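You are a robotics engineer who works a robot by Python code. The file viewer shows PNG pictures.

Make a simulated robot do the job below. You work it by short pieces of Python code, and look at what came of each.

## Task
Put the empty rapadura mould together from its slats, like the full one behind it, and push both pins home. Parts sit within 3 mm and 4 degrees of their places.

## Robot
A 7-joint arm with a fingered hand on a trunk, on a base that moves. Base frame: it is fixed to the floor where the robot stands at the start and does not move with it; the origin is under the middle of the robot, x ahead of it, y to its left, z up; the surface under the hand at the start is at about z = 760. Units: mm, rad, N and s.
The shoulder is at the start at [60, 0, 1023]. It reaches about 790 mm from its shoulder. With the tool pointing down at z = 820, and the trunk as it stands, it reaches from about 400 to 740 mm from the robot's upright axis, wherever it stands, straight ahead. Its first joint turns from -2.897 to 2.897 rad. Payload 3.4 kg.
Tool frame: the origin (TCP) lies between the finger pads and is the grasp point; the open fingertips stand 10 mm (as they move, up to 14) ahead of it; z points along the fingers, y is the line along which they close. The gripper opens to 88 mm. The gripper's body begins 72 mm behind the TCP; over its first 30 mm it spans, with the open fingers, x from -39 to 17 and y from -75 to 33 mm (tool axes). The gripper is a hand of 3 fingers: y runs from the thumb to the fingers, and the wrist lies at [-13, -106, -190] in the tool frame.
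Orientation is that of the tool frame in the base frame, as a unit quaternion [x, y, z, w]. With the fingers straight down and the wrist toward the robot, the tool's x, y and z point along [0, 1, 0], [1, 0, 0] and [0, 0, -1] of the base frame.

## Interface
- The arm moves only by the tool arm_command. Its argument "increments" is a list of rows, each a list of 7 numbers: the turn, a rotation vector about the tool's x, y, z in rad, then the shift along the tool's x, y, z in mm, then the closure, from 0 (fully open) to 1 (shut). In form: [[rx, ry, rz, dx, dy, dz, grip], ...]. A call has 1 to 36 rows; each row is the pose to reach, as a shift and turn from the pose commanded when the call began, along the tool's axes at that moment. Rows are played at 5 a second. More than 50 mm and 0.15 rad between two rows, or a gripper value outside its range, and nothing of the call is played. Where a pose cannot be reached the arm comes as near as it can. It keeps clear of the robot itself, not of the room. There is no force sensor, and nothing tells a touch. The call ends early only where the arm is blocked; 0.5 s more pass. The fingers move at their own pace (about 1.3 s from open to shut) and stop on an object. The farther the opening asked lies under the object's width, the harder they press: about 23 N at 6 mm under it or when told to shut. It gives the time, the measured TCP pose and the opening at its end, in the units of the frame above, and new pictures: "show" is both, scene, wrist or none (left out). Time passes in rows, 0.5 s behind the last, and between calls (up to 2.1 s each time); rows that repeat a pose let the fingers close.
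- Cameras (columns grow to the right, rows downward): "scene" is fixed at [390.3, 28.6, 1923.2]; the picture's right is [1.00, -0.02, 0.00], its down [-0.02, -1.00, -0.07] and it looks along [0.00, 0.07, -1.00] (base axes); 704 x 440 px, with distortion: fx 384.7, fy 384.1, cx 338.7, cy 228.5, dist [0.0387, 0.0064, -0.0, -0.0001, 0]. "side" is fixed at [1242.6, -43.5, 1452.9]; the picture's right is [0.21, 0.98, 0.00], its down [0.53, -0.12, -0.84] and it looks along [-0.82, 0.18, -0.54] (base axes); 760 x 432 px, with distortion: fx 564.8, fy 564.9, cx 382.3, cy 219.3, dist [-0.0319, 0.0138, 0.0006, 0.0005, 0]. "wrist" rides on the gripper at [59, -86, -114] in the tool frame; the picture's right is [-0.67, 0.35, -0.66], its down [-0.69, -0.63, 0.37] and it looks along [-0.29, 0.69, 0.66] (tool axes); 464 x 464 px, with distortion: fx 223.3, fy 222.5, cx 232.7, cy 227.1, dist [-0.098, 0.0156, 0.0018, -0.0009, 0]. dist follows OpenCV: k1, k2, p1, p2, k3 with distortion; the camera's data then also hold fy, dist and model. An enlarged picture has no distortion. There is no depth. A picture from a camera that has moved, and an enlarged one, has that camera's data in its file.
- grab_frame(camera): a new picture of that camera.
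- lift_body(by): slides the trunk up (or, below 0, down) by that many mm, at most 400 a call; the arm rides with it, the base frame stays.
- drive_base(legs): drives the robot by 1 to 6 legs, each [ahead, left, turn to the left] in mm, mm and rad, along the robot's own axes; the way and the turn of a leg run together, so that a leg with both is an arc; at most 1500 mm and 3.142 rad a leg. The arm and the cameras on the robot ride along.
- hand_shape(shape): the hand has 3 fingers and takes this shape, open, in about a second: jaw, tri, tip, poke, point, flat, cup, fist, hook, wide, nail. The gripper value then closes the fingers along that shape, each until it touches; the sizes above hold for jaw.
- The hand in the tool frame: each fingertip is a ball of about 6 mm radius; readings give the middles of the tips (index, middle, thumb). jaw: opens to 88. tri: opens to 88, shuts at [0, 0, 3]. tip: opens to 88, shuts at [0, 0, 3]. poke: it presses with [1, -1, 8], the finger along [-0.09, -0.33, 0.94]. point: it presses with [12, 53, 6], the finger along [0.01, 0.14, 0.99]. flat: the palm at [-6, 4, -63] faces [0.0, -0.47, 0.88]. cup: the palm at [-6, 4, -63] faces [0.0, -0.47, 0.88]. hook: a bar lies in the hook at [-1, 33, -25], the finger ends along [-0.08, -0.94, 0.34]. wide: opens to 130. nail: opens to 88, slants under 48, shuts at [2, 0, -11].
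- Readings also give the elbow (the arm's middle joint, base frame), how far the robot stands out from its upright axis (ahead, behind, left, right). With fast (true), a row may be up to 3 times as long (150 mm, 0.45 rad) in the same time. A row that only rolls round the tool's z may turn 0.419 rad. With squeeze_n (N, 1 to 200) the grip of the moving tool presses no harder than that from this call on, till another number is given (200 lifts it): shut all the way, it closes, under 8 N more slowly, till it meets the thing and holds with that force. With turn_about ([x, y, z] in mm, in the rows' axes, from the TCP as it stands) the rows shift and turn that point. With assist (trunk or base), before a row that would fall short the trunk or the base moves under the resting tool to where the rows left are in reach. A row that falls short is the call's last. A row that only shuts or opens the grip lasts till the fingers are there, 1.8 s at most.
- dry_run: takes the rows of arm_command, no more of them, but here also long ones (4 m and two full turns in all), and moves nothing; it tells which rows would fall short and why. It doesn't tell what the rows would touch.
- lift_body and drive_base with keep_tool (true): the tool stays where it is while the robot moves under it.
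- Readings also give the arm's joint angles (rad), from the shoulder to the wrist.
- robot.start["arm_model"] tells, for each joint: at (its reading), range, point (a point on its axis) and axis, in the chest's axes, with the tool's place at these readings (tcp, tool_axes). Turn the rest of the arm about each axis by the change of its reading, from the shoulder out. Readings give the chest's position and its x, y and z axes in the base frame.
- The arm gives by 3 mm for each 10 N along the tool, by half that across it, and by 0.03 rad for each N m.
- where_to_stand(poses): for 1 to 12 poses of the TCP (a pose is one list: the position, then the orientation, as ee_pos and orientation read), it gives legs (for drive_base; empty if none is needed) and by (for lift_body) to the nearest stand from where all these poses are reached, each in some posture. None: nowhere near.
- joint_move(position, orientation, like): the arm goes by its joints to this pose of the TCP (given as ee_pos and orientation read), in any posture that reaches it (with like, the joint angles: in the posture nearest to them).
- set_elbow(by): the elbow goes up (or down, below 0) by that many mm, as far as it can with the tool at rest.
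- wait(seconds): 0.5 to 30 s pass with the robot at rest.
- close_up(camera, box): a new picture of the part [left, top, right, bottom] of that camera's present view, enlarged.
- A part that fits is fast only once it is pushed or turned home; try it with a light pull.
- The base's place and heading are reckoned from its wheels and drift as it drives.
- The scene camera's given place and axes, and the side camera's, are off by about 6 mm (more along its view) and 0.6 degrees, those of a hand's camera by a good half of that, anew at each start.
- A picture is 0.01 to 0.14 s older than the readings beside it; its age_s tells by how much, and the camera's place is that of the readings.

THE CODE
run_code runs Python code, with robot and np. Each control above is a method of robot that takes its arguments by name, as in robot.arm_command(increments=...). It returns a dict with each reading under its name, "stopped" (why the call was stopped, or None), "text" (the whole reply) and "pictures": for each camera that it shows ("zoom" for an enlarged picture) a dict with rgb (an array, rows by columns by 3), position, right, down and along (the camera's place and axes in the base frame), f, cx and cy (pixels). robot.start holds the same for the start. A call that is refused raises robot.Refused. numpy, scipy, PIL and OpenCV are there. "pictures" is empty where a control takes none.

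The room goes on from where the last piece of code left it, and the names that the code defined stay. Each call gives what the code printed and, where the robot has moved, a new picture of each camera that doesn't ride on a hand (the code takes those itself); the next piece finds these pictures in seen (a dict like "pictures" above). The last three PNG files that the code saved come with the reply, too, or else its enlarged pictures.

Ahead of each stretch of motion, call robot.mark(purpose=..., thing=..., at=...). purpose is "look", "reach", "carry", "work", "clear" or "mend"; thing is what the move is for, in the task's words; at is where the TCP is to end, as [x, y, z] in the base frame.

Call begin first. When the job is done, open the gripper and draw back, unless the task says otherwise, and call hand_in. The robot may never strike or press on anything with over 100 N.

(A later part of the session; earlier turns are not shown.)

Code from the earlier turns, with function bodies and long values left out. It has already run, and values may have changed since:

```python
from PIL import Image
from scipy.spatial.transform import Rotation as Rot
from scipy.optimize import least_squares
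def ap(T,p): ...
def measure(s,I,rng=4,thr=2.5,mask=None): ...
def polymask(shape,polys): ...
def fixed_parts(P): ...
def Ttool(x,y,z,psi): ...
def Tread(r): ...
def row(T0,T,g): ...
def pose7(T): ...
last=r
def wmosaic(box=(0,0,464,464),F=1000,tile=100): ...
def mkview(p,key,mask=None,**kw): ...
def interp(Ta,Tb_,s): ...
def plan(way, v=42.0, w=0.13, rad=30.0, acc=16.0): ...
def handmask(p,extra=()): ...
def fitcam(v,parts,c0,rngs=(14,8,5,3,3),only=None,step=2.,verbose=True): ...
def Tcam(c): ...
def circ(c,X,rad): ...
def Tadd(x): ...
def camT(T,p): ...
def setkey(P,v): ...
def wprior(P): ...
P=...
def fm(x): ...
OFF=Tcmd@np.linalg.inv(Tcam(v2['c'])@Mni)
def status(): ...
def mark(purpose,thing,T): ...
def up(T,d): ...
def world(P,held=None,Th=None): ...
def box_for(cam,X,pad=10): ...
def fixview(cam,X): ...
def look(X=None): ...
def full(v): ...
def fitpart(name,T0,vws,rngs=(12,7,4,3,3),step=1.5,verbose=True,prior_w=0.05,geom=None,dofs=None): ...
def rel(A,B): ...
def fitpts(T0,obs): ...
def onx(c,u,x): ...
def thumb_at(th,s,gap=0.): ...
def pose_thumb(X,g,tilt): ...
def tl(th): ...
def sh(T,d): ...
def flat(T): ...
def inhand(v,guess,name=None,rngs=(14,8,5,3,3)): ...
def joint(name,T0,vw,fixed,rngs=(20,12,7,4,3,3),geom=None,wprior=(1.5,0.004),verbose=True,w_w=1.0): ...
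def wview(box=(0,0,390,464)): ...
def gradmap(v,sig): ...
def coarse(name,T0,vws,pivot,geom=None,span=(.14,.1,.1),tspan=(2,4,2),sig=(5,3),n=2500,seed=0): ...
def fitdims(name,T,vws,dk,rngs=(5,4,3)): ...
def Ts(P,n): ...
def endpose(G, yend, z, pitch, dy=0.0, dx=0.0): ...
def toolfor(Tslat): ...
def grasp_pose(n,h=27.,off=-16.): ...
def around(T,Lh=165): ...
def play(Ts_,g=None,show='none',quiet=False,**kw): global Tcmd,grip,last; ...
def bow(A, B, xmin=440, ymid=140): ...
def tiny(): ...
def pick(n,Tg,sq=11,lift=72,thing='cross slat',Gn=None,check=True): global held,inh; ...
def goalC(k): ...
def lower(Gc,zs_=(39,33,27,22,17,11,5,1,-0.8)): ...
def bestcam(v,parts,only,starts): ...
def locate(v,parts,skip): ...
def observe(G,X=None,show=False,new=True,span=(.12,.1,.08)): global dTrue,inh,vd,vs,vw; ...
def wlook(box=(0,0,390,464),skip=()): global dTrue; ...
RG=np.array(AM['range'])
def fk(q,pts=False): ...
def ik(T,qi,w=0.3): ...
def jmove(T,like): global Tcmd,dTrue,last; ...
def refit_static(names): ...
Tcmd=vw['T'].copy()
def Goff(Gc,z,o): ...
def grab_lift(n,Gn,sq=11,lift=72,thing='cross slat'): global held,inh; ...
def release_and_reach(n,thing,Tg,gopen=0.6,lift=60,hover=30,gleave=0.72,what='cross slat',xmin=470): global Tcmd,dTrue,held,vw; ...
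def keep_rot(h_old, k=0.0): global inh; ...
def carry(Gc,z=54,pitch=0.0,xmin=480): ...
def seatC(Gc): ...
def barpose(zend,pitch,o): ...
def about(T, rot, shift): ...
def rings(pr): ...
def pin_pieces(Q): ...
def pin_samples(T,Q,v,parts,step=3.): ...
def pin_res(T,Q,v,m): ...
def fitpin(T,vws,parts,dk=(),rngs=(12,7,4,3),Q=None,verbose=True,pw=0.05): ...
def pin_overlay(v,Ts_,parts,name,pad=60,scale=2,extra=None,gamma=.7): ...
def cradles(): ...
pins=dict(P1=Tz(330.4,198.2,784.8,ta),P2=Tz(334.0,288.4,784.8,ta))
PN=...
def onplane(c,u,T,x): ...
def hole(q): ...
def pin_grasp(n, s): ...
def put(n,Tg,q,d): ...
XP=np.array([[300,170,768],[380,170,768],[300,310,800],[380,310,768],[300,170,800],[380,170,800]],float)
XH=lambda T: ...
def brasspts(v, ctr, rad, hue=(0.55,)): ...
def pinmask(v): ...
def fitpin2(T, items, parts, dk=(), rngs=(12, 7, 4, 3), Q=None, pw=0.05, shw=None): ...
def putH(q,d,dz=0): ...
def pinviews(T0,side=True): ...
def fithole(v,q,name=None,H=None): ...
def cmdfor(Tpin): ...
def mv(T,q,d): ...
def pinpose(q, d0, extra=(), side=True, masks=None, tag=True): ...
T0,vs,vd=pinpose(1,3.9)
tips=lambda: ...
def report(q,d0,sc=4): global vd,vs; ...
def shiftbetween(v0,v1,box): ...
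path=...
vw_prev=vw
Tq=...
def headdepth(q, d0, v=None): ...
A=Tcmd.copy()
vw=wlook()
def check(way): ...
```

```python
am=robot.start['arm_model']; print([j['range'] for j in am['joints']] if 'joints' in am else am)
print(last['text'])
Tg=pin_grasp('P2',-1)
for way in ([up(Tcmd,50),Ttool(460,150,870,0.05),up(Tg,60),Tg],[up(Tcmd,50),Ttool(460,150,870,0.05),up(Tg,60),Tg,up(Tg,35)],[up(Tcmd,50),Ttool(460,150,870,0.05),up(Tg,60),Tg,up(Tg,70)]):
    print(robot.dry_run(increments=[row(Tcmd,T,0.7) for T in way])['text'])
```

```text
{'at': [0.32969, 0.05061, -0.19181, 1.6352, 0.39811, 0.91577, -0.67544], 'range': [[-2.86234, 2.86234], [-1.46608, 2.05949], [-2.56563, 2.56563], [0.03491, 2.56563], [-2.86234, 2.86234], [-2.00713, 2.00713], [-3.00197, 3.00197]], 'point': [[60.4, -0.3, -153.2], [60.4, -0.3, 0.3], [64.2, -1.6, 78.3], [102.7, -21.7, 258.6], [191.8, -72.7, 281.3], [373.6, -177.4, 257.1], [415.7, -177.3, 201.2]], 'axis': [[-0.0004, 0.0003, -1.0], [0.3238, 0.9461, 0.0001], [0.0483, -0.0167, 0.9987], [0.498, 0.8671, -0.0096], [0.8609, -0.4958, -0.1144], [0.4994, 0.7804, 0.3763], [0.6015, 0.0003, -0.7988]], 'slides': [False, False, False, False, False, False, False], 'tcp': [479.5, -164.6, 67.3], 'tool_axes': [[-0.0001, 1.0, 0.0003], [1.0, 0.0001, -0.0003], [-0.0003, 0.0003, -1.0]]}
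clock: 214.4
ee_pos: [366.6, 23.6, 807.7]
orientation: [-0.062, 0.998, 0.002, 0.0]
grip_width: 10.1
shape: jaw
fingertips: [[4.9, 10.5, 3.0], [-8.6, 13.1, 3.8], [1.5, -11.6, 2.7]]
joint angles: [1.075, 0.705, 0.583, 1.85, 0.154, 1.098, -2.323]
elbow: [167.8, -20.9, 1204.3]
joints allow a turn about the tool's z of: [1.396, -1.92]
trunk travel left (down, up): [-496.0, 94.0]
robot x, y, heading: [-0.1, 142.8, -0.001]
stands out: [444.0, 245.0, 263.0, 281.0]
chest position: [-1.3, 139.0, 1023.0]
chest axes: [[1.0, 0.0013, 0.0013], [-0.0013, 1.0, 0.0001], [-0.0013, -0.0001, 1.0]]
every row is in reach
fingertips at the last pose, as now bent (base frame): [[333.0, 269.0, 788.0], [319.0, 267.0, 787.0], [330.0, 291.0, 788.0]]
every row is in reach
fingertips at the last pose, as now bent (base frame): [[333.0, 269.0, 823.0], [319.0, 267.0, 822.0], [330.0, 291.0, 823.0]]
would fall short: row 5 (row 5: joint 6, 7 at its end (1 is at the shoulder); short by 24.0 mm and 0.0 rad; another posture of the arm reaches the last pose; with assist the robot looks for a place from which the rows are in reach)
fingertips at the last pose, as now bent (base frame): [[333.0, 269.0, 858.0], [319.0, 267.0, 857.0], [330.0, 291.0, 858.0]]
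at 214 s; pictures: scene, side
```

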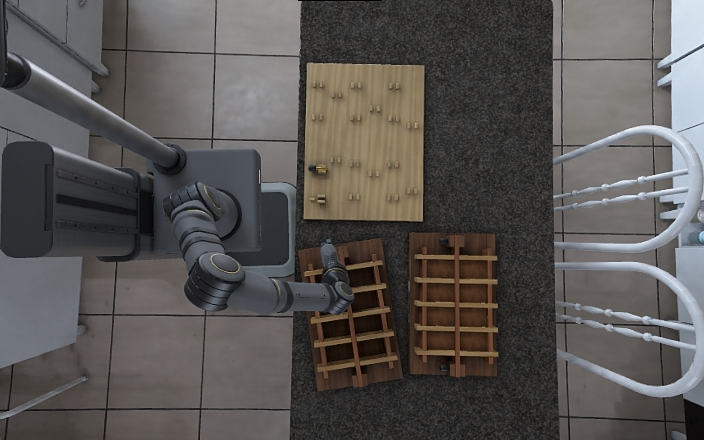

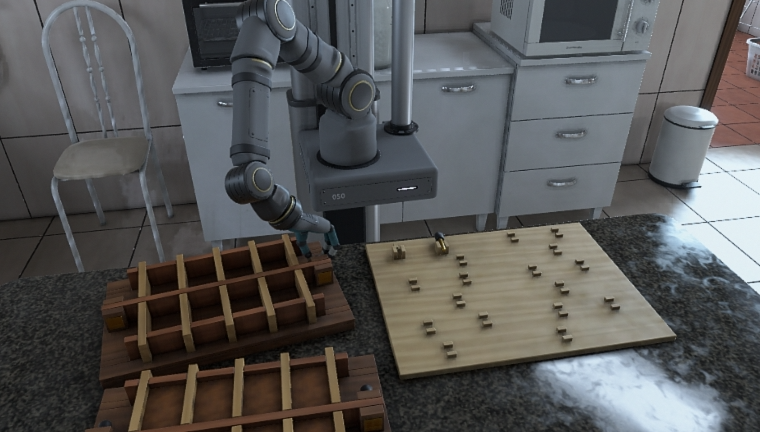

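```python
qn=np.array(last['joint angles']); OFFi=np.linalg.inv(OFF)
print(rel(Tcmd,fk(qn)),rel(OFFi@Tcmd,fk(qn)))
def track(way,q,every=3,frame=None):
    path=plan(way); out=[]
    for i,T in enumerate(path):
        q,e=ik(FR@T,q); out.append(q)
        if i%every==0 or i==len(path)-1: print(i,T[:3,3].round(0),q.round(2),round(e,1))
    return out
FR=np.eye(4) if np.abs(rel(Tcmd,fk(qn))[:3]).sum()<np.abs(rel(OFFi@Tcmd,fk(qn))[:3]).sum() else OFFi
way=[up(Tcmd,50),Ttool(460,150,870,0.05),up(Tg,60),Tg,up(Tg,70),Ttool(420,60,862,-1.55),up(put('P2',Tg,-1,41),60),put('P2',Tg,-1,41),put('P2',Tg,-1,0)]
o=track(way,qn)
def postures(T,n=60):
    rs=np.random.RandomState(0); out=[]
    for k in range(n):
        q,e=ik(FR@T,RG[:,0]+(RG[:,1]-RG[:,0])*rs.rand(7),w=0.02)
        if e<0.5:
            _,J=fk(q,True)
            if J[3][2]>1000: out.append(np.r_[q,J[3],np.minimum(q-RG[:,0],RG[:,1]-q).min()])
    out=np.array(out); return out[np.argsort(out[:,8])]
print(postures(Tg).round(2)); print(postures(put('P2',Tg,-1,20)).round(2))
```

```text
2  3.32]
0 [368.  33. 819.] [ 1.08  0.67  0.6   1.85  0.17  1.13 -2.32] 0.0
3 [384.  53. 856.] [ 1.12  0.5   0.64  1.95  0.36  1.04 -2.15] 0.0
6 [405.  80. 860.] [ 1.12  0.39  0.68  2.1   0.59  0.78 -1.95] 0.0
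9 [427. 108. 864.] [ 1.07  0.27  0.74  2.23  0.84  0.5  -1.74] 0.0
12 [448. 135. 868.] [ 0.89  0.18  0.73  2.3   0.94  0.19 -1.36] 0.0
15 [446. 164. 868.] [-1.01  0.17 -0.98  2.36  0.4   0.05 -0.2 ] 0.0
18 [416. 196. 862.] [-1.72  0.64 -1.5   2.4   0.63  0.27  0.31] 0.0
21 [385. 228. 857.] [-1.88  1.04 -1.53  2.32  0.69  0.67  0.84] 0.0
24 [354. 260. 851.] [-1.92  1.22 -1.51  2.18  0.67  1.06  1.28] 0.0
27 [326. 289. 822.] [-1.88  1.32 -1.43  2.05  0.74  1.32  1.65] 0.0
30 [348. 234. 858.] [-1.8   1.26 -1.53  2.12  0.66  1.25  1.47] 0.0
33 [395. 120. 861.] [-1.45  1.18 -1.52  2.15  0.66  0.98  1.17] 0.0
36 [414.   1. 862.] [-1.06  1.07 -1.46  2.11  0.68  0.74  0.86] 0.0
39 [ 400. -122.  862.] [-0.61  0.93 -1.34  2.02  0.7   0.53  0.53] 0.0
42 [ 387. -244.  863.] [-0.08  0.9  -1.12  1.74  0.74  0.48  0.24] 0.0
45 [ 378. -332.  817.] [ 0.31  1.07 -0.93  1.41  0.83  0.46  0.1 ] 0.0
47 [ 418. -327.  803.] [ 0.28  1.19 -0.97  1.26  0.82  0.53  0.25] 0.0
[[   0.36    1.47    1.39    2.04    1.67   -2.01    0.15  312.44   89.09 1038.92    0.  ]
 [  -2.78   -1.47   -1.76    2.04   -1.47    2.     -2.99  312.54   89.61 1040.96    0.  ]
 [   0.35    1.41    1.36    2.04   -1.43    1.95   -3.    311.65   92.9  1054.86    0.  ]
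 [   0.35    1.41    1.36    2.04   -1.43    1.95   -3.    311.65   92.9  1054.86    0.  ]
 [   0.35    1.41    1.36    2.04   -1.43    1.95   -3.    311.65   92.9  1054.86    0.  ]
 [   0.35    1.41    1.36    2.04   -1.43    1.95   -3.    311.65   92.9  1054.86    0.  ]
 [  -2.8    -1.4    -1.79    2.04   -1.43    1.95   -3.    311.72   93.12 1055.72    0.  ]
 [  -2.8    -1.4    -1.79    2.04   -1.43    1.95   -3.    311.72   93.12 1055.72    0.  ]
 [  -2.8    -1.4    -1.79    2.04   -1.43    1.95   -3.    311.72   93.12 1055.72    0.  ]
 [   0.34    1.36    1.33    2.04    1.74   -1.91    0.13  310.56   95.91 1065.91    0.1 ]
 [   0.27    1.15    1.21    2.04    1.88   -1.72    0.09  299.8   116.26 1116.04    0.29]
 [   0.22    1.05    1.14    2.04    1.95   -1.64    0.06  292.13  128.02 1136.35    0.37]
 [   0.13    0.91    1.01    2.04    2.06   -1.51   -0.    276.4   149.87 1165.4     0.5 ]
 [   0.09    0.87    0.97    2.04    2.1    -1.47   -0.02  270.67  157.38 1173.48    0.53]
 [   0.07    0.85    0.94    2.04    2.12   -1.45   -0.04  267.46  161.51 1177.59    0.53]
 [  -0.14    0.69    0.69    2.04   -0.86    1.31    3.    239.6   195.81 1203.74    0.01]
 [  -0.66    0.56    0.11    2.04   -0.55    1.12    2.77  188.    253.84 1222.83    0.24]
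 [  -0.72    0.56    0.04    2.04   -0.51    1.11    2.74  182.23  260.01 1223.19    0.26]
 [  -1.1     0.59   -0.38    2.04    2.86   -1.04   -0.59  146.8   296.56 1218.59    0.  ]
 [  -1.37    0.69   -0.68    2.04   -0.06    1.01    2.36  116.23  326.58 1204.96    0.53]
 [  -1.61    0.87   -0.97    2.04    0.25    1.03    2.11   77.79  361.62 1173.53    0.53]
 [  -1.63    0.89   -0.99    2.04   -2.86   -1.04   -1.05   73.86  364.92 1169.34    0.  ]
 [  -1.63    0.89   -0.99    2.04   -2.86   -1.04   -1.05   73.86  364.92 1169.34    0.  ]
 [   1.5    -0.91    2.13    2.04   -2.84   -1.04   -1.07   71.17  367.35 1166.26    0.02]
 [  -1.67    0.94   -1.04    2.04   -2.8    -1.05   -1.11   66.3   371.31 1160.33    0.06]
 [   1.46   -0.95    2.09    2.04   -2.78   -1.06   -1.12   63.83  373.49 1157.18    0.09]
 [   1.46   -0.96    2.08    2.04    0.37    1.06    2.02   63.64  373.73 1156.79    0.48]
 [  -1.71    1.01   -1.1     2.04    0.43    1.08    1.96   55.98  379.8  1146.16    0.53]
 [   1.42   -1.02    2.03    2.04    0.44    1.08    1.95   55.    380.72 1144.71    0.45]
 [   1.4    -1.05    2.01    2.04   -2.66   -1.09   -1.22   50.48  384.18 1137.88    0.2 ]
 [  -1.77    1.11   -1.18    2.04    0.55    1.12    1.87   42.62  390.02 1124.24    0.53]
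 [   1.36   -1.15    1.93    2.04   -2.55   -1.14   -1.31   38.24  393.23 1116.08    0.32]
 [   1.33   -1.22    1.89    2.04    0.67    1.18    1.77   30.41  398.56 1098.93    0.24]
 [   1.29   -1.35    1.81    2.04    0.8     1.26    1.68   19.59  404.68 1069.2     0.11]
 [   1.27   -1.47    1.76    2.04   -2.25   -1.33   -1.53   12.35  407.3  1041.53    0.  ]
 [   1.27   -1.47    1.76    2.04   -2.25   -1.33   -1.53   12.35  407.3  1041.53    0.  ]
 [   1.27   -1.47    1.76    2.04    0.9     1.33    1.61   12.44  407.31 1041.55    0.  ]]
[[   1.59    1.48    1.39    1.34    1.07   -1.21   -1.8    85.53 -111.09 1037.32    0.58]
 [   1.52    1.26    1.12    1.34    1.31   -1.03   -1.71  101.47 -101.2  1085.08    0.8 ]
 [  -1.66   -1.2    -2.11    1.34   -1.75    0.97    1.44  108.51  -96.36 1097.72    0.27]
 [   1.48    1.2     1.02    1.34    1.39   -0.97   -1.7   108.76  -96.03 1098.19    0.86]
 [   1.3     1.01    0.67    1.34    1.69   -0.76   -1.69  140.73  -71.86 1134.56    1.04]
 [   1.27    0.99    0.61    1.34    1.74   -0.73   -1.7   145.9   -67.79 1138.41    1.07]
 [   1.25    0.99    0.59    1.34    1.76   -0.72   -1.7   148.32  -65.89 1140.06    1.07]
 [  -1.9    -0.98   -2.57    1.34   -1.37    0.71    1.44  149.57  -65.03 1140.89    0.  ]
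 [  -1.9    -0.98   -2.57    1.34   -1.37    0.71    1.44  149.57  -65.03 1140.89    0.  ]
 [  -1.9    -0.98   -2.57    1.34   -1.37    0.71    1.44  149.57  -65.03 1140.89    0.  ]
 [  -1.9    -0.98   -2.57    1.34   -1.37    0.71    1.44  149.57  -65.03 1140.89    0.  ]
 [   1.21    0.96    0.51    1.34    1.82   -0.68   -1.71  155.46  -60.2  1144.43    1.04]
 [   1.19    0.96    0.49    1.34   -1.3     0.67    1.42  157.21  -58.86 1145.3     1.1 ]
 [   0.97    0.9     0.14    1.34    2.18   -0.52   -1.84  189.07  -32.84 1156.05    0.69]
 [   0.92    0.89    0.07    1.34   -0.89    0.5     1.26  195.27  -27.72 1156.66    1.17]
 [   0.62    0.93   -0.38    1.34   -0.22    0.39    0.86  235.42    6.47 1150.19    1.13]
 [   0.57    0.95   -0.46    1.34   -0.08    0.38    0.76  242.4    12.57 1146.98    1.11]
 [   0.46    1.     -0.64    1.34   -2.86   -0.39   -2.63  258.56   26.94 1136.65    0.  ]
 [   0.46    1.     -0.64    1.34   -2.86   -0.39   -2.63  258.56   26.94 1136.65    0.  ]
 [   0.45    1.01   -0.65    1.34    0.29    0.39    0.51  259.23   27.5  1136.09    1.05]
 [  -2.69   -1.01    2.49    1.34    0.3     0.39    0.5   259.38   27.54 1136.15    0.07]
 [   0.4     1.04   -0.74    1.34    0.48    0.41    0.39  267.44   34.93 1128.85    1.02]
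 [   0.39    1.05   -0.75    1.34   -2.65   -0.41   -2.77  268.3    35.75 1128.04    0.22]
 [  -2.76   -1.06    2.36    1.34   -2.59   -0.42   -2.8   270.76   37.89 1125.75    0.1 ]
 [   0.37    1.07   -0.8     1.34    0.6     0.43    0.31  272.83   39.87 1123.25    0.99]
 [   0.33    1.11   -0.88    1.34    0.74    0.46    0.23  279.42   45.99 1115.28    0.95]
 [  -2.86   -1.17    2.16    1.34    0.9     0.5     0.14  287.29   53.32 1104.      0.  ]
 [  -2.86   -1.17    2.16    1.34    0.9     0.5     0.14  287.29   53.32 1104.      0.  ]
 [  -2.86   -1.17    2.16    1.34    0.9     0.5     0.14  287.29   53.32 1104.      0.  ]
 [  -2.86   -1.17    2.16    1.34    0.9     0.5     0.14  287.29   53.32 1104.      0.  ]
 [  -2.86   -1.17    2.16    1.34    0.9     0.5     0.14  287.29   53.32 1104.      0.  ]
 [  -2.86   -1.17    2.16    1.34    0.9     0.5     0.14  287.29   53.32 1104.      0.  ]
 [   0.28    1.17   -0.98    1.34   -2.24   -0.5    -3.    287.23   53.42 1103.83    0.  ]
 [   0.28    1.17   -0.98    1.34   -2.24   -0.5    -3.    287.23   53.42 1103.83    0.  ]
 [   0.28    1.17   -0.98    1.34   -2.24   -0.5    -3.    287.23   53.42 1103.83    0.  ]
 [   0.26    1.2    -1.03    1.34    0.98    0.53    0.1   290.89   56.93 1097.41    0.86]
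 [   0.15    1.47   -1.37    1.34    1.45    0.76   -0.04  309.03   76.39 1039.65    0.59]
 [   0.15    1.48   -1.38    1.34    1.46    0.77   -0.04  309.26   76.72 1037.81    0.58]]
at 214 s; pictures: none, as the robot has not moved
```

```python
S=up(Tcmd,55); qS,_=ik(FR@S,qn); E=up(Tg,55)
for like in ([0.1,0.8,0.95,2.05,2.1,-1.47,0],[-1.4,0.6,-0.75,2.05,0,1.05,2.3],[-0.9,0.45,-0.2,2.05,-0.3,1.1,2.6]):
    qE,e=ik(FR@E,like); print('like',qE.round(2),round(e,2),'travel',np.abs(qE-qS).round(1))
    for s in np.linspace(0,1,9):
        T=fk(qS+(qE-qS)*s); print('  ',T[:3,3].round(0),'z axis',T[:3,2].round(2))
Tput=put('P2',Tg,-1,41)
def dr(way,dense=True):
    W=way
    t=robot.dry_run(increments=[row(Tcmd,T,0.7) for T in W])['text']; return t.split('\n')[0][:230]
for via in ([Ttool(460,150,870,0.05)],[Ttool(420,150,870,0.05)],[Ttool(400,170,870,0.05)],[Ttool(440,220,860,0.05)],[Ttool(420,260,860,0.05)],[Ttool(400,300,860,0.05)],[Ttool(360,220,850,1.0),Ttool(380,300,850,-0.3)],[Ttool(480,100,870,0.05)],[Ttool(500,200,870,0.05)]):
    way=[S]+via+[E,Tg,up(Tg,45),Ttool(420,60,862,-1.55),up(Tput,60),Tput,put('P2',Tg,-1,0)]
    print([v[:3,3].tolist() for v in via],dr(way))
```

```text
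like [ 0.17  0.71  1.08  2.05  2.22 -1.54 -0.12] 0.0 travel [0.9 0.1 0.4 0.2 2.  2.8 2.2]
   [368.  33. 858.] z axis [ 0.01  0.   -1.  ]
   [452. 102. 859.] z axis [ 0.09  0.03 -1.  ]
   [514. 165. 868.] z axis [ 0.11  0.12 -0.99]
   [552. 217. 874.] z axis [ 0.11  0.24 -0.96]
   [562. 255. 870.] z axis [ 0.11  0.35 -0.93]
   [543. 282. 854.] z axis [ 0.12  0.4  -0.91]
   [492. 297. 835.] z axis [ 0.12  0.37 -0.92]
   [415. 300. 826.] z axis [ 0.09  0.24 -0.97]
   [326. 289. 841.] z axis [ 0. -0. -1.]
like [-1.48  0.54 -0.81  2.05 -0.11  1.14  2.34] 0.0 travel [2.6 0.  1.4 0.2 0.3 0.1 4.6]
   [368.  33. 858.] z axis [ 0.01  0.   -1.  ]
   [345.  79. 841.] z axis [-0.41 -0.11 -0.9 ]
   [324. 120. 835.] z axis [-0.71 -0.18 -0.68]
   [308. 157. 831.] z axis [-0.87 -0.16 -0.46]
   [299. 190. 826.] z axis [-0.92 -0.06 -0.38]
   [297. 219. 819.] z axis [-0.88  0.05 -0.47]
   [302. 242. 815.] z axis [-0.72  0.09 -0.69]
   [314. 265. 822.] z axis [-0.41  0.06 -0.91]
   [326. 289. 841.] z axis [-0.  0. -1.]
like [-0.94  0.4  -0.2   2.05 -0.39  1.2   2.59] 0.0 travel [2.1 0.2 0.8 0.2 0.6 0.  4.9]
   [368.  33. 858.] z axis [ 0.01  0.   -1.  ]
   [347.  75. 851.] z axis [-0.4  -0.12 -0.91]
   [329. 115. 852.] z axis [-0.69 -0.19 -0.7 ]
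   [316. 154. 852.] z axis [-0.85 -0.16 -0.5 ]
   [308. 191. 848.] z axis [-0.9  -0.06 -0.42]
   [305. 222. 840.] z axis [-0.86  0.05 -0.51]
   [308. 247. 833.] z axis [-0.69  0.1  -0.71]
   [317. 268. 832.] z axis [-0.4   0.07 -0.91]
   [326. 289. 841.] z axis [-0.  0. -1.]
[[460.0, 150.0, 870.0]] would fall short: row 6, 7 (row 6: joint 6, 7 at its end (1 is at the shoulder); short by 250.0 mm and 0.07 rad; another posture of the arm reaches the last pose; with assist the robot looks for a place from which the rows are in 
[[420.0, 150.0, 870.0]] would fall short: row 6, 7 (row 6: joint 6, 7 at its end (1 is at the shoulder); short by 250.0 mm and 0.07 rad; another posture of the arm reaches the last pose; with assist the robot looks for a place from which the rows are in 
[[400.0, 170.0, 870.0]] would fall short: row 6, 7 (row 6: joint 6, 7 at its end (1 is at the shoulder); short by 250.0 mm and 0.07 rad; another posture of the arm reaches the last pose; with assist the robot looks for a place from which the rows are in 
[[440.0, 220.0, 860.0]] would fall short: row 6, 7 (row 6: joint 6, 7 at its end (1 is at the shoulder); short by 250.0 mm and 0.07 rad; another posture of the arm reaches the last pose; with assist the robot looks for a place from which the rows are in 
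[[420.0, 260.0, 860.0]] would fall short: row 6, 7 (row 6: joint 6, 7 at its end (1 is at the shoulder); short by 250.0 mm and 0.07 rad; another posture of the arm reaches the last pose; with assist the robot looks for a place from which the rows are in 
[[400.0, 300.0, 860.0]] would fall short: row 6, 7 (row 6: joint 6, 7 at its end (1 is at the shoulder); short by 250.0 mm and 0.07 rad; another posture of the arm reaches the last pose; with assist the robot looks for a place from which the rows are in 
[[360.0, 220.0, 850.0], [380.0, 300.0, 850.0]] would fall short: row 3, 4, 5, 6, 7, 8, 9, 10 (row 3: joint 4 at its end (1 is at the shoulder); short by 53.0 mm and 0.838 rad; another posture of the arm reaches the last pose; with assist the robot looks for a place from which 
[[480.0, 100.0, 870.0]] would fall short: row 6, 7 (row 6: joint 6, 7 at its end (1 is at the shoulder); short by 250.0 mm and 0.07 rad; another posture of the arm reaches the last pose; with assist the robot looks for a place from which the rows are in 
[[500.0, 200.0, 870.0]] would fall short: row 6, 7 (row 6: joint 6, 7 at its end (1 is at the shoulder); short by 250.0 mm and 0.07 rad; another posture of the arm reaches the last pose; with assist the robot looks for a place from which the rows are in
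at 214 s; pictures: scene, side
```

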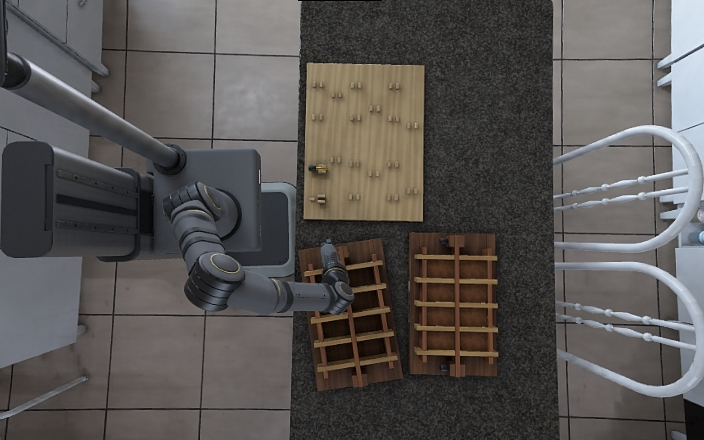

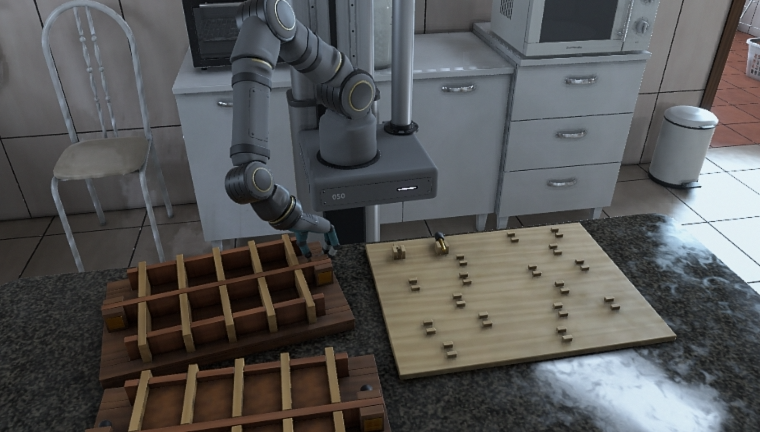

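```python
FRi=np.linalg.inv(FR)
qE,_=ik(FR@E,[0.1,0.8,0.95,2.05,2.1,-1.47,0])
def jpath(qa,qb,n,bend4=0.25,A=None,B=None):
    out=[]
    for s in np.linspace(0,1,n+1)[1:]:
        q=qa+(qb-qa)*s; q[3]+=bend4*np.sin(np.pi*s); out.append(FRi@fk(q))
    return out
tail=[Tg,up(Tg,45),Ttool(420,60,862,-1.55),up(Tput,60),Tput,put('P2',Tg,-1,0)]
for b in (0,0.15,0.3):
    W=jpath(qS,qE,14,b)
    print(b,[w[:3,3].round(0).tolist() for w in W[::2]]); print(dr([S]+W+tail))
# upright tool through the wrist's straight pose
for xm,ym,ps in ((470,170,0.3),(480,200,0.3),(500,200,0.3),(520,220,0.2)):
    for lean in (0,0.15,0.3):
        M=Ttool(xm,ym,865,ps); M[:3,:3]=Rot.from_rotvec([lean,0,0]).as_matrix()@M[:3,:3]
        print(xm,ym,ps,lean,dr([S,M,E]+tail)[:110])
```

```text
0 [[418.0, 73.0, 857.0], [499.0, 148.0, 865.0], [548.0, 210.0, 874.0], [562.0, 255.0, 870.0], [537.0, 285.0, 851.0], [472.0, 299.0, 831.0], [377.0, 296.0, 829.0]]
would fall short: row 21 (row 21: joint 7 at its end (1 is at the shoulder); short by 39.0 mm and 0.0 rad; another posture of the arm reaches the last pose; with assist the robot looks for a place from which the rows are in reach)
0.15 [[407.0, 81.0, 850.0], [464.0, 167.0, 843.0], [494.0, 232.0, 836.0], [500.0, 272.0, 824.0], [481.0, 291.0, 812.0], [435.0, 295.0, 808.0], [366.0, 292.0, 823.0]]
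would fall short: row 15, 21 (row 15: joint 4 at its end (1 is at the shoulder); short by 35.0 mm and 4.677 rad; another posture of the arm reaches the last pose; with assist the robot looks for a place from which the rows are in 
0.3 [[396.0, 89.0, 844.0], [426.0, 186.0, 824.0], [434.0, 251.0, 805.0], [431.0, 284.0, 788.0], [420.0, 291.0, 780.0], [397.0, 289.0, 789.0], [355.0, 288.0, 818.0]]
would fall short: row 15, 18, 19 (row 15: joint 4 at its end (1 is at the shoulder); short by 30.0 mm and 4.817 rad; another posture of the arm reaches the last pose; with assist the robot looks for a place from which the rows are
470 170 0.3 0 would fall short: row 6, 7 (row 6: joint 6, 7 at its end (1 is at the shoulder); short by 251.0 mm and 0.07 ra
470 170 0.3 0.15 would fall short: row 6, 7 (row 6: joint 6, 7 at its end (1 is at the shoulder); short by 251.0 mm and 0.07 ra
470 170 0.3 0.3 would fall short: row 6, 7 (row 6: joint 6, 7 at its end (1 is at the shoulder); short by 251.0 mm and 0.07 ra
480 200 0.3 0 would fall short: row 6, 7 (row 6: joint 6, 7 at its end (1 is at the shoulder); short by 251.0 mm and 0.07 ra
480 200 0.3 0.15 would fall short: row 6, 7 (row 6: joint 6, 7 at its end (1 is at the shoulder); short by 251.0 mm and 0.07 ra
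480 200 0.3 0.3 would fall short: row 6, 7 (row 6: joint 6, 7 at its end (1 is at the shoulder); short by 251.0 mm and 0.07 ra
500 200 0.3 0 would fall short: row 6, 7 (row 6: joint 6, 7 at its end (1 is at the shoulder); short by 251.0 mm and 0.07 ra
500 200 0.3 0.15 would fall short: row 6, 7 (row 6: joint 6, 7 at its end (1 is at the shoulder); short by 251.0 mm and 0.07 ra
500 200 0.3 0.3 would fall short: row 6, 7 (row 6: joint 6, 7 at its end (1 is at the shoulder); short by 251.0 mm and 0.07 ra
520 220 0.2 0 would fall short: row 6, 7 (row 6: joint 6, 7 at its end (1 is at the shoulder); short by 251.0 mm and 0.07 ra
520 220 0.2 0.15 would fall short: row 6, 7 (row 6: joint 6, 7 at its end (1 is at the shoulder); short by 251.0 mm and 0.07 ra
520 220 0.2 0.3 would fall short: row 6, 7 (row 6: joint 6, 7 at its end (1 is at the shoulder); short by 251.0 mm and 0.07 ra
at 214 s; pictures: scene, side
```

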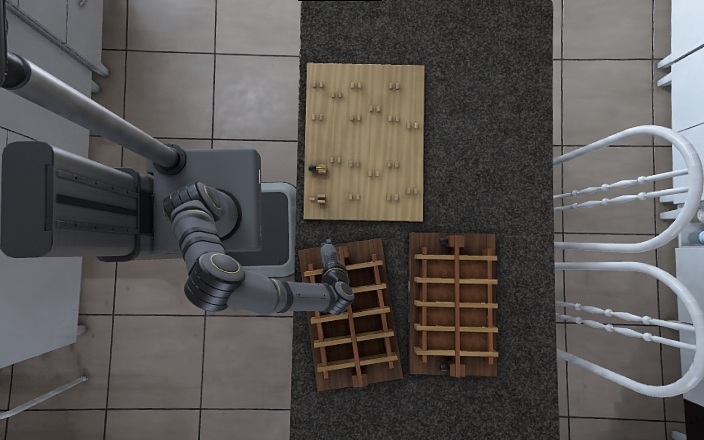

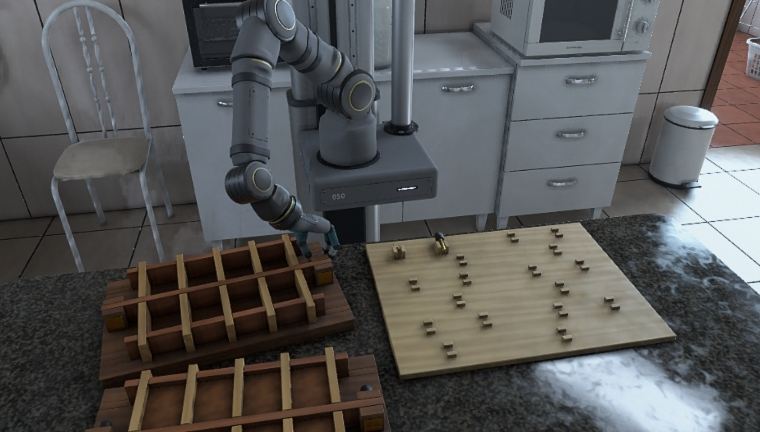

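```python
HP=np.array([[5,25,10],[-10,25,10],[0,-25,10],[-24,62,-20],[20,62,-20],[-39,-75,-72],[17,-75,-72],[-39,33,-72],[17,33,-72],[85,-86,-95],[59,-115,-95],[85,-115,-114],[-13,-150,-170]],float)
def jcheck(S,E,like):
    qS,_=ik(FR@S,qn); qE,e=ik(FR@E,like); Ts=[FRi@fk(qS+(qE-qS)*s) for s in np.linspace(0,1,41)]
    a,b=S[:3,3],E[:3,3]; dv=[np.linalg.norm(T[:3,3]-(a+(b-a)*np.clip((T[:3,3]-a)@(b-a)/((b-a)@(b-a)),0,1))) for T in Ts]
    pts=np.concatenate([ap(T,HP) for T in Ts]); lo=pts[pts[:,2].argmin()]; om=pts[(pts[:,1]<90)&(pts[:,0]>290)]
    print(qE.round(2),'dev',round(max(dv)),'tcp min z',round(min(T[2,3] for T in Ts)),'lowest',lo.round(0),'lowest over mould',om[:,2].min().round(0) if len(om) else None)
    return qE
for S_ in (up(Tcmd,55),Ttool(400,70,862,1.45),Ttool(420,110,862,1.2),Ttool(430,130,862,1.0)):
    for like in ([0.1,0.8,0.95,2.05,2.1,-1.47,0],[0.25,1.0,1.2,2.05,1.95,-1.7,0.05],[-0.1,0.6,0.7,2.05,2.3,-1.35,-0.15],[-1.4,0.6,-0.75,2.05,0,1.05,2.3]):
        jcheck(S_,up(Tg,60),like)
    print()
```

```text
[ 0.18  0.7   1.09  2.05  2.23 -1.55 -0.13] dev 230 tcp min z 831 lowest [432. 276. 814.] lowest over mould 847.0
[ 0.32  0.96  1.31  2.05  2.05 -1.75 -0.  ] dev 230 tcp min z 820 lowest [441. 284. 802.] lowest over mould 841.0
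[-0.06  0.51  0.78  2.05  2.4  -1.4  -0.27] dev 228 tcp min z 836 lowest [418. 270. 821.] lowest over mould 848.0
[-1.48  0.53 -0.82  2.05 -0.12  1.16  2.34] dev 49 tcp min z 820 lowest [343. 208. 774.] lowest over mould 833.0

[ 0.18  0.7   1.09  2.05  2.23 -1.55 -0.13] dev 211 tcp min z 831 lowest [425. 275. 815.] lowest over mould 852.0
[ 0.32  0.96  1.31  2.05  2.05 -1.75 -0.  ] dev 212 tcp min z 821 lowest [449. 283. 803.] lowest over mould 848.0
[-0.06  0.51  0.78  2.05  2.4  -1.4  -0.27] dev 209 tcp min z 837 lowest [411. 269. 822.] lowest over mould 852.0
[-1.48  0.53 -0.82  2.05 -0.12  1.16  2.34] dev 53 tcp min z 814 lowest [351. 228. 770.] lowest over mould 839.0

[ 0.18  0.7   1.09  2.05  2.23 -1.55 -0.13] dev 178 tcp min z 832 lowest [429. 271. 816.] lowest over mould 852.0
[ 0.32  0.96  1.31  2.05  2.05 -1.75 -0.  ] dev 180 tcp min z 822 lowest [435. 278. 804.] lowest over mould 852.0
[-0.06  0.51  0.78  2.05  2.4  -1.4  -0.27] dev 175 tcp min z 838 lowest [418. 265. 823.] lowest over mould 852.0
[-1.48  0.53 -0.82  2.05 -0.12  1.16  2.34] dev 53 tcp min z 808 lowest [354. 248. 766.] lowest over mould 852.0

[ 0.18  0.7   1.09  2.05  2.23 -1.55 -0.13] dev 151 tcp min z 833 lowest [420. 266. 817.] lowest over mould 931.0
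[ 0.32  0.96  1.31  2.05  2.05 -1.75 -0.  ] dev 154 tcp min z 823 lowest [438. 273. 806.] lowest over mould 927.0
[-0.06  0.51  0.78  2.05  2.4  -1.4  -0.27] dev 148 tcp min z 838 lowest [410. 261. 824.] lowest over mould 934.0
[-1.48  0.53 -0.82  2.05 -0.12  1.16  2.34] dev 51 tcp min z 804 lowest [355. 258. 765.] lowest over mould 914.0
at 214 s; pictures: none, as the robot has not moved
```

```python
A=Tcmd.copy()
S2=Ttool(425,125,885,1.05); E=up(Tg,92)
qE=jcheck(S2,E,[0.0,0.55,0.85,2.05,2.35,-1.45,-0.2]); jcheck(S2,E,[-1.4,0.6,-0.75,2.05,0,1.05,2.3])
mark('clear','first pin',up(A,55))
B=mv(A,1,[-2.7,0.3,0])
play([B,B],g=[1.0,0.72])
path=plan([up(mv(Tcmd,1,[-2,0,0]),52),S2],acc=12)
mark('reach','second pin',Tg)
play(path,g=list(np.linspace(0.72,0.58,len(path))))
vw=wlook()
T0,vs,vd=pinpose(1,0)
pin_overlay(vd,[T0],world(P),'b.png',pad=70,scale=4); pin_overlay(vs,[T0],world(P),'c.png',pad=60,scale=5)
qn=np.array(last['joint angles']); qE=jcheck(Tcmd,E,[0.0,0.55,0.85,2.05,2.35,-1.45,-0.2])
```

```text
[ 0.05  0.46  0.91  2.03  2.43 -1.48 -0.31] dev 166 tcp min z 870 lowest [417. 260. 856.] lowest over mould 957.0
[-1.52  0.43 -0.85  2.03 -0.18  1.25  2.35] dev 49 tcp min z 838 lowest [360. 255. 798.] lowest over mould 936.0
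t 215.8 pos [363.61  34.77 804.51] err [-1.79  1.58  1.17] rot mrad [ 2.3  3.5 -0.7] w 26.4 tips [[4.8, 18.9, 2.9], [-8.7, 18.9, 3.3], [0.0, -18.8, 1.8]] q [1.08, 0.702, 0.585, 1.859, 0.157, 1.091, -2.328]
t 218.1 pos [424.67 126.08 886.11] err [-0.33  1.08  1.11] rot mrad [ 4.6 -0.1 -3.3] w 35.3 tips [[4.8, 24.9, 2.7], [-8.8, 25.3, 2.5], [-0.3, -25.7, 3.2]] q [1.025, 0.33, 0.724, 2.073, 0.613, 0.791, -1.819]
true-cmd [ 0.18 -0.6  -0.43 -2.95  4.66  1.36]
[ 0.05  0.46  0.91  2.03  2.43 -1.48 -0.31] dev 166 tcp min z 870 lowest [417. 260. 856.] lowest over mould 957.0
at 218 s; pictures: scene, side, b.png, c.png
```

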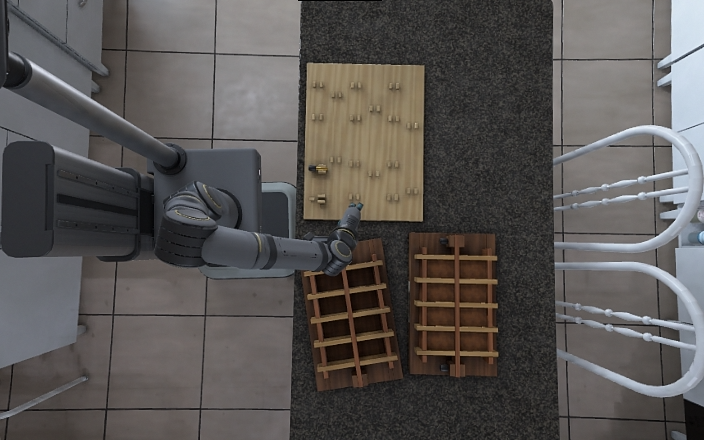

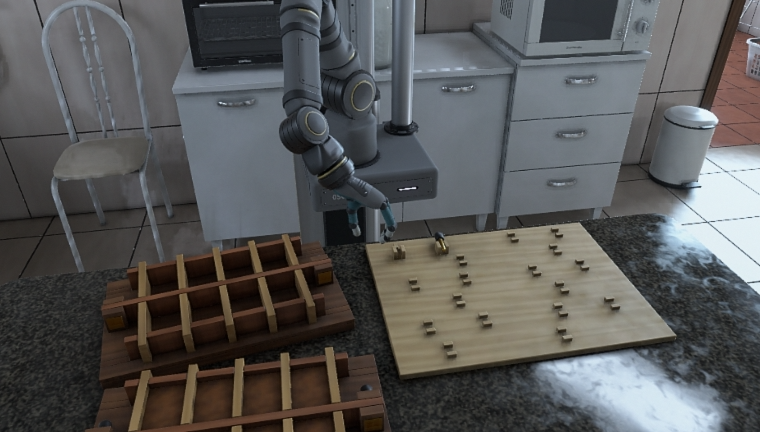

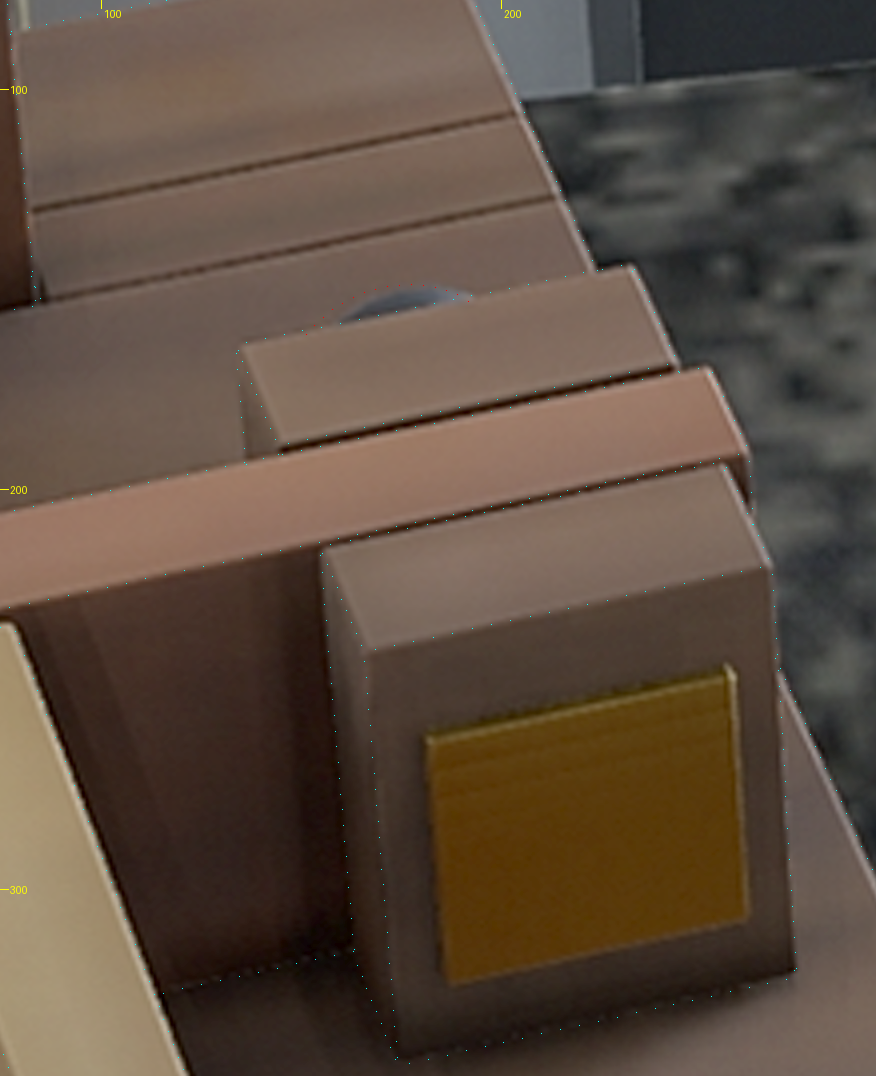

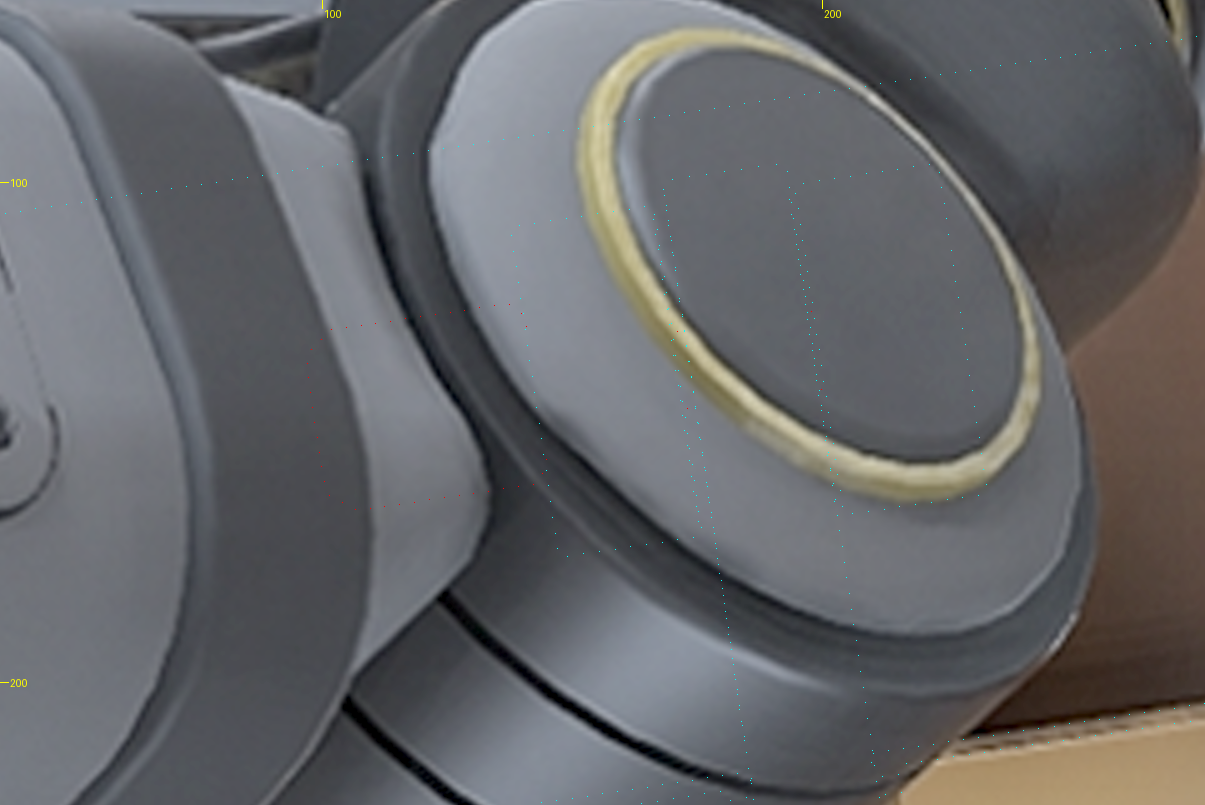

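```python
jmove(E,qE)
play(plan([up(Tg,28)],acc=14),g=0.56)
vw=wlook()
parts=world(P)+cradles()
vd=fixview('side',XP); vs=fixview('scene',XP)
T2,_=fitpin2(pins['P2'],[(vw,vw['mask'],-30,40,0.3),(vd,None,-30,40,1.5)],parts,rngs=(14,10,7,4,3))
print(rel(pins['P2'],T2)); print((np.linalg.inv(vw['T'])@T2).round(2))
pin_overlay(vw,[T2],parts,'a.png',pad=120,scale=2); pin_overlay(vd,[T2],parts,'b.png',pad=80,scale=3)
T0,vs1,vd1=pinpose(1,0); pin_overlay(vs1,[T0],world(P),'c.png',pad=50,scale=6)
```

```text
t 221.9 pos [325.71 289.1  878.72] err [-0.32  0.27  0.22] rot mrad [ 2.6 -3.1  2.9] w 35.3 tips [[4.8, 24.9, 2.7], [-8.8, 25.3, 2.5], [-0.3, -25.7, 3.2]] q [0.037, 0.447, 0.892, 2.037, 2.436, -1.473, -0.318]
t 223.2 pos [325.65 289.84 813.92] err [-0.38  1.01 -0.58] rot mrad [0.7 0.9 0.9] w 36.6 tips [[5.3, 24.6, 3.0], [-8.8, 25.3, 2.5], [-0.3, -25.7, 3.2]] q [-0.052, 0.634, 0.791, 2.047, 2.306, -1.368, -0.178]
true-cmd [-0.26  0.22  1.64 -1.35  2.32 -2.06]
[(253, 0.45), (96, 0.2)] [[-0.0, -0.0], [-0.5, -0.2]]
[ -1.29   0.6   -0.11   0.15   2.88 -40.17]
[[ 1.    0.04  0.01  7.71]
 [ 0.04 -1.    0.   -0.84]
 [ 0.01 -0.   -1.   29.49]
 [ 0.    0.    0.    1.  ]]
at 223 s; pictures: scene, side, a.png, b.png, c.png
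```

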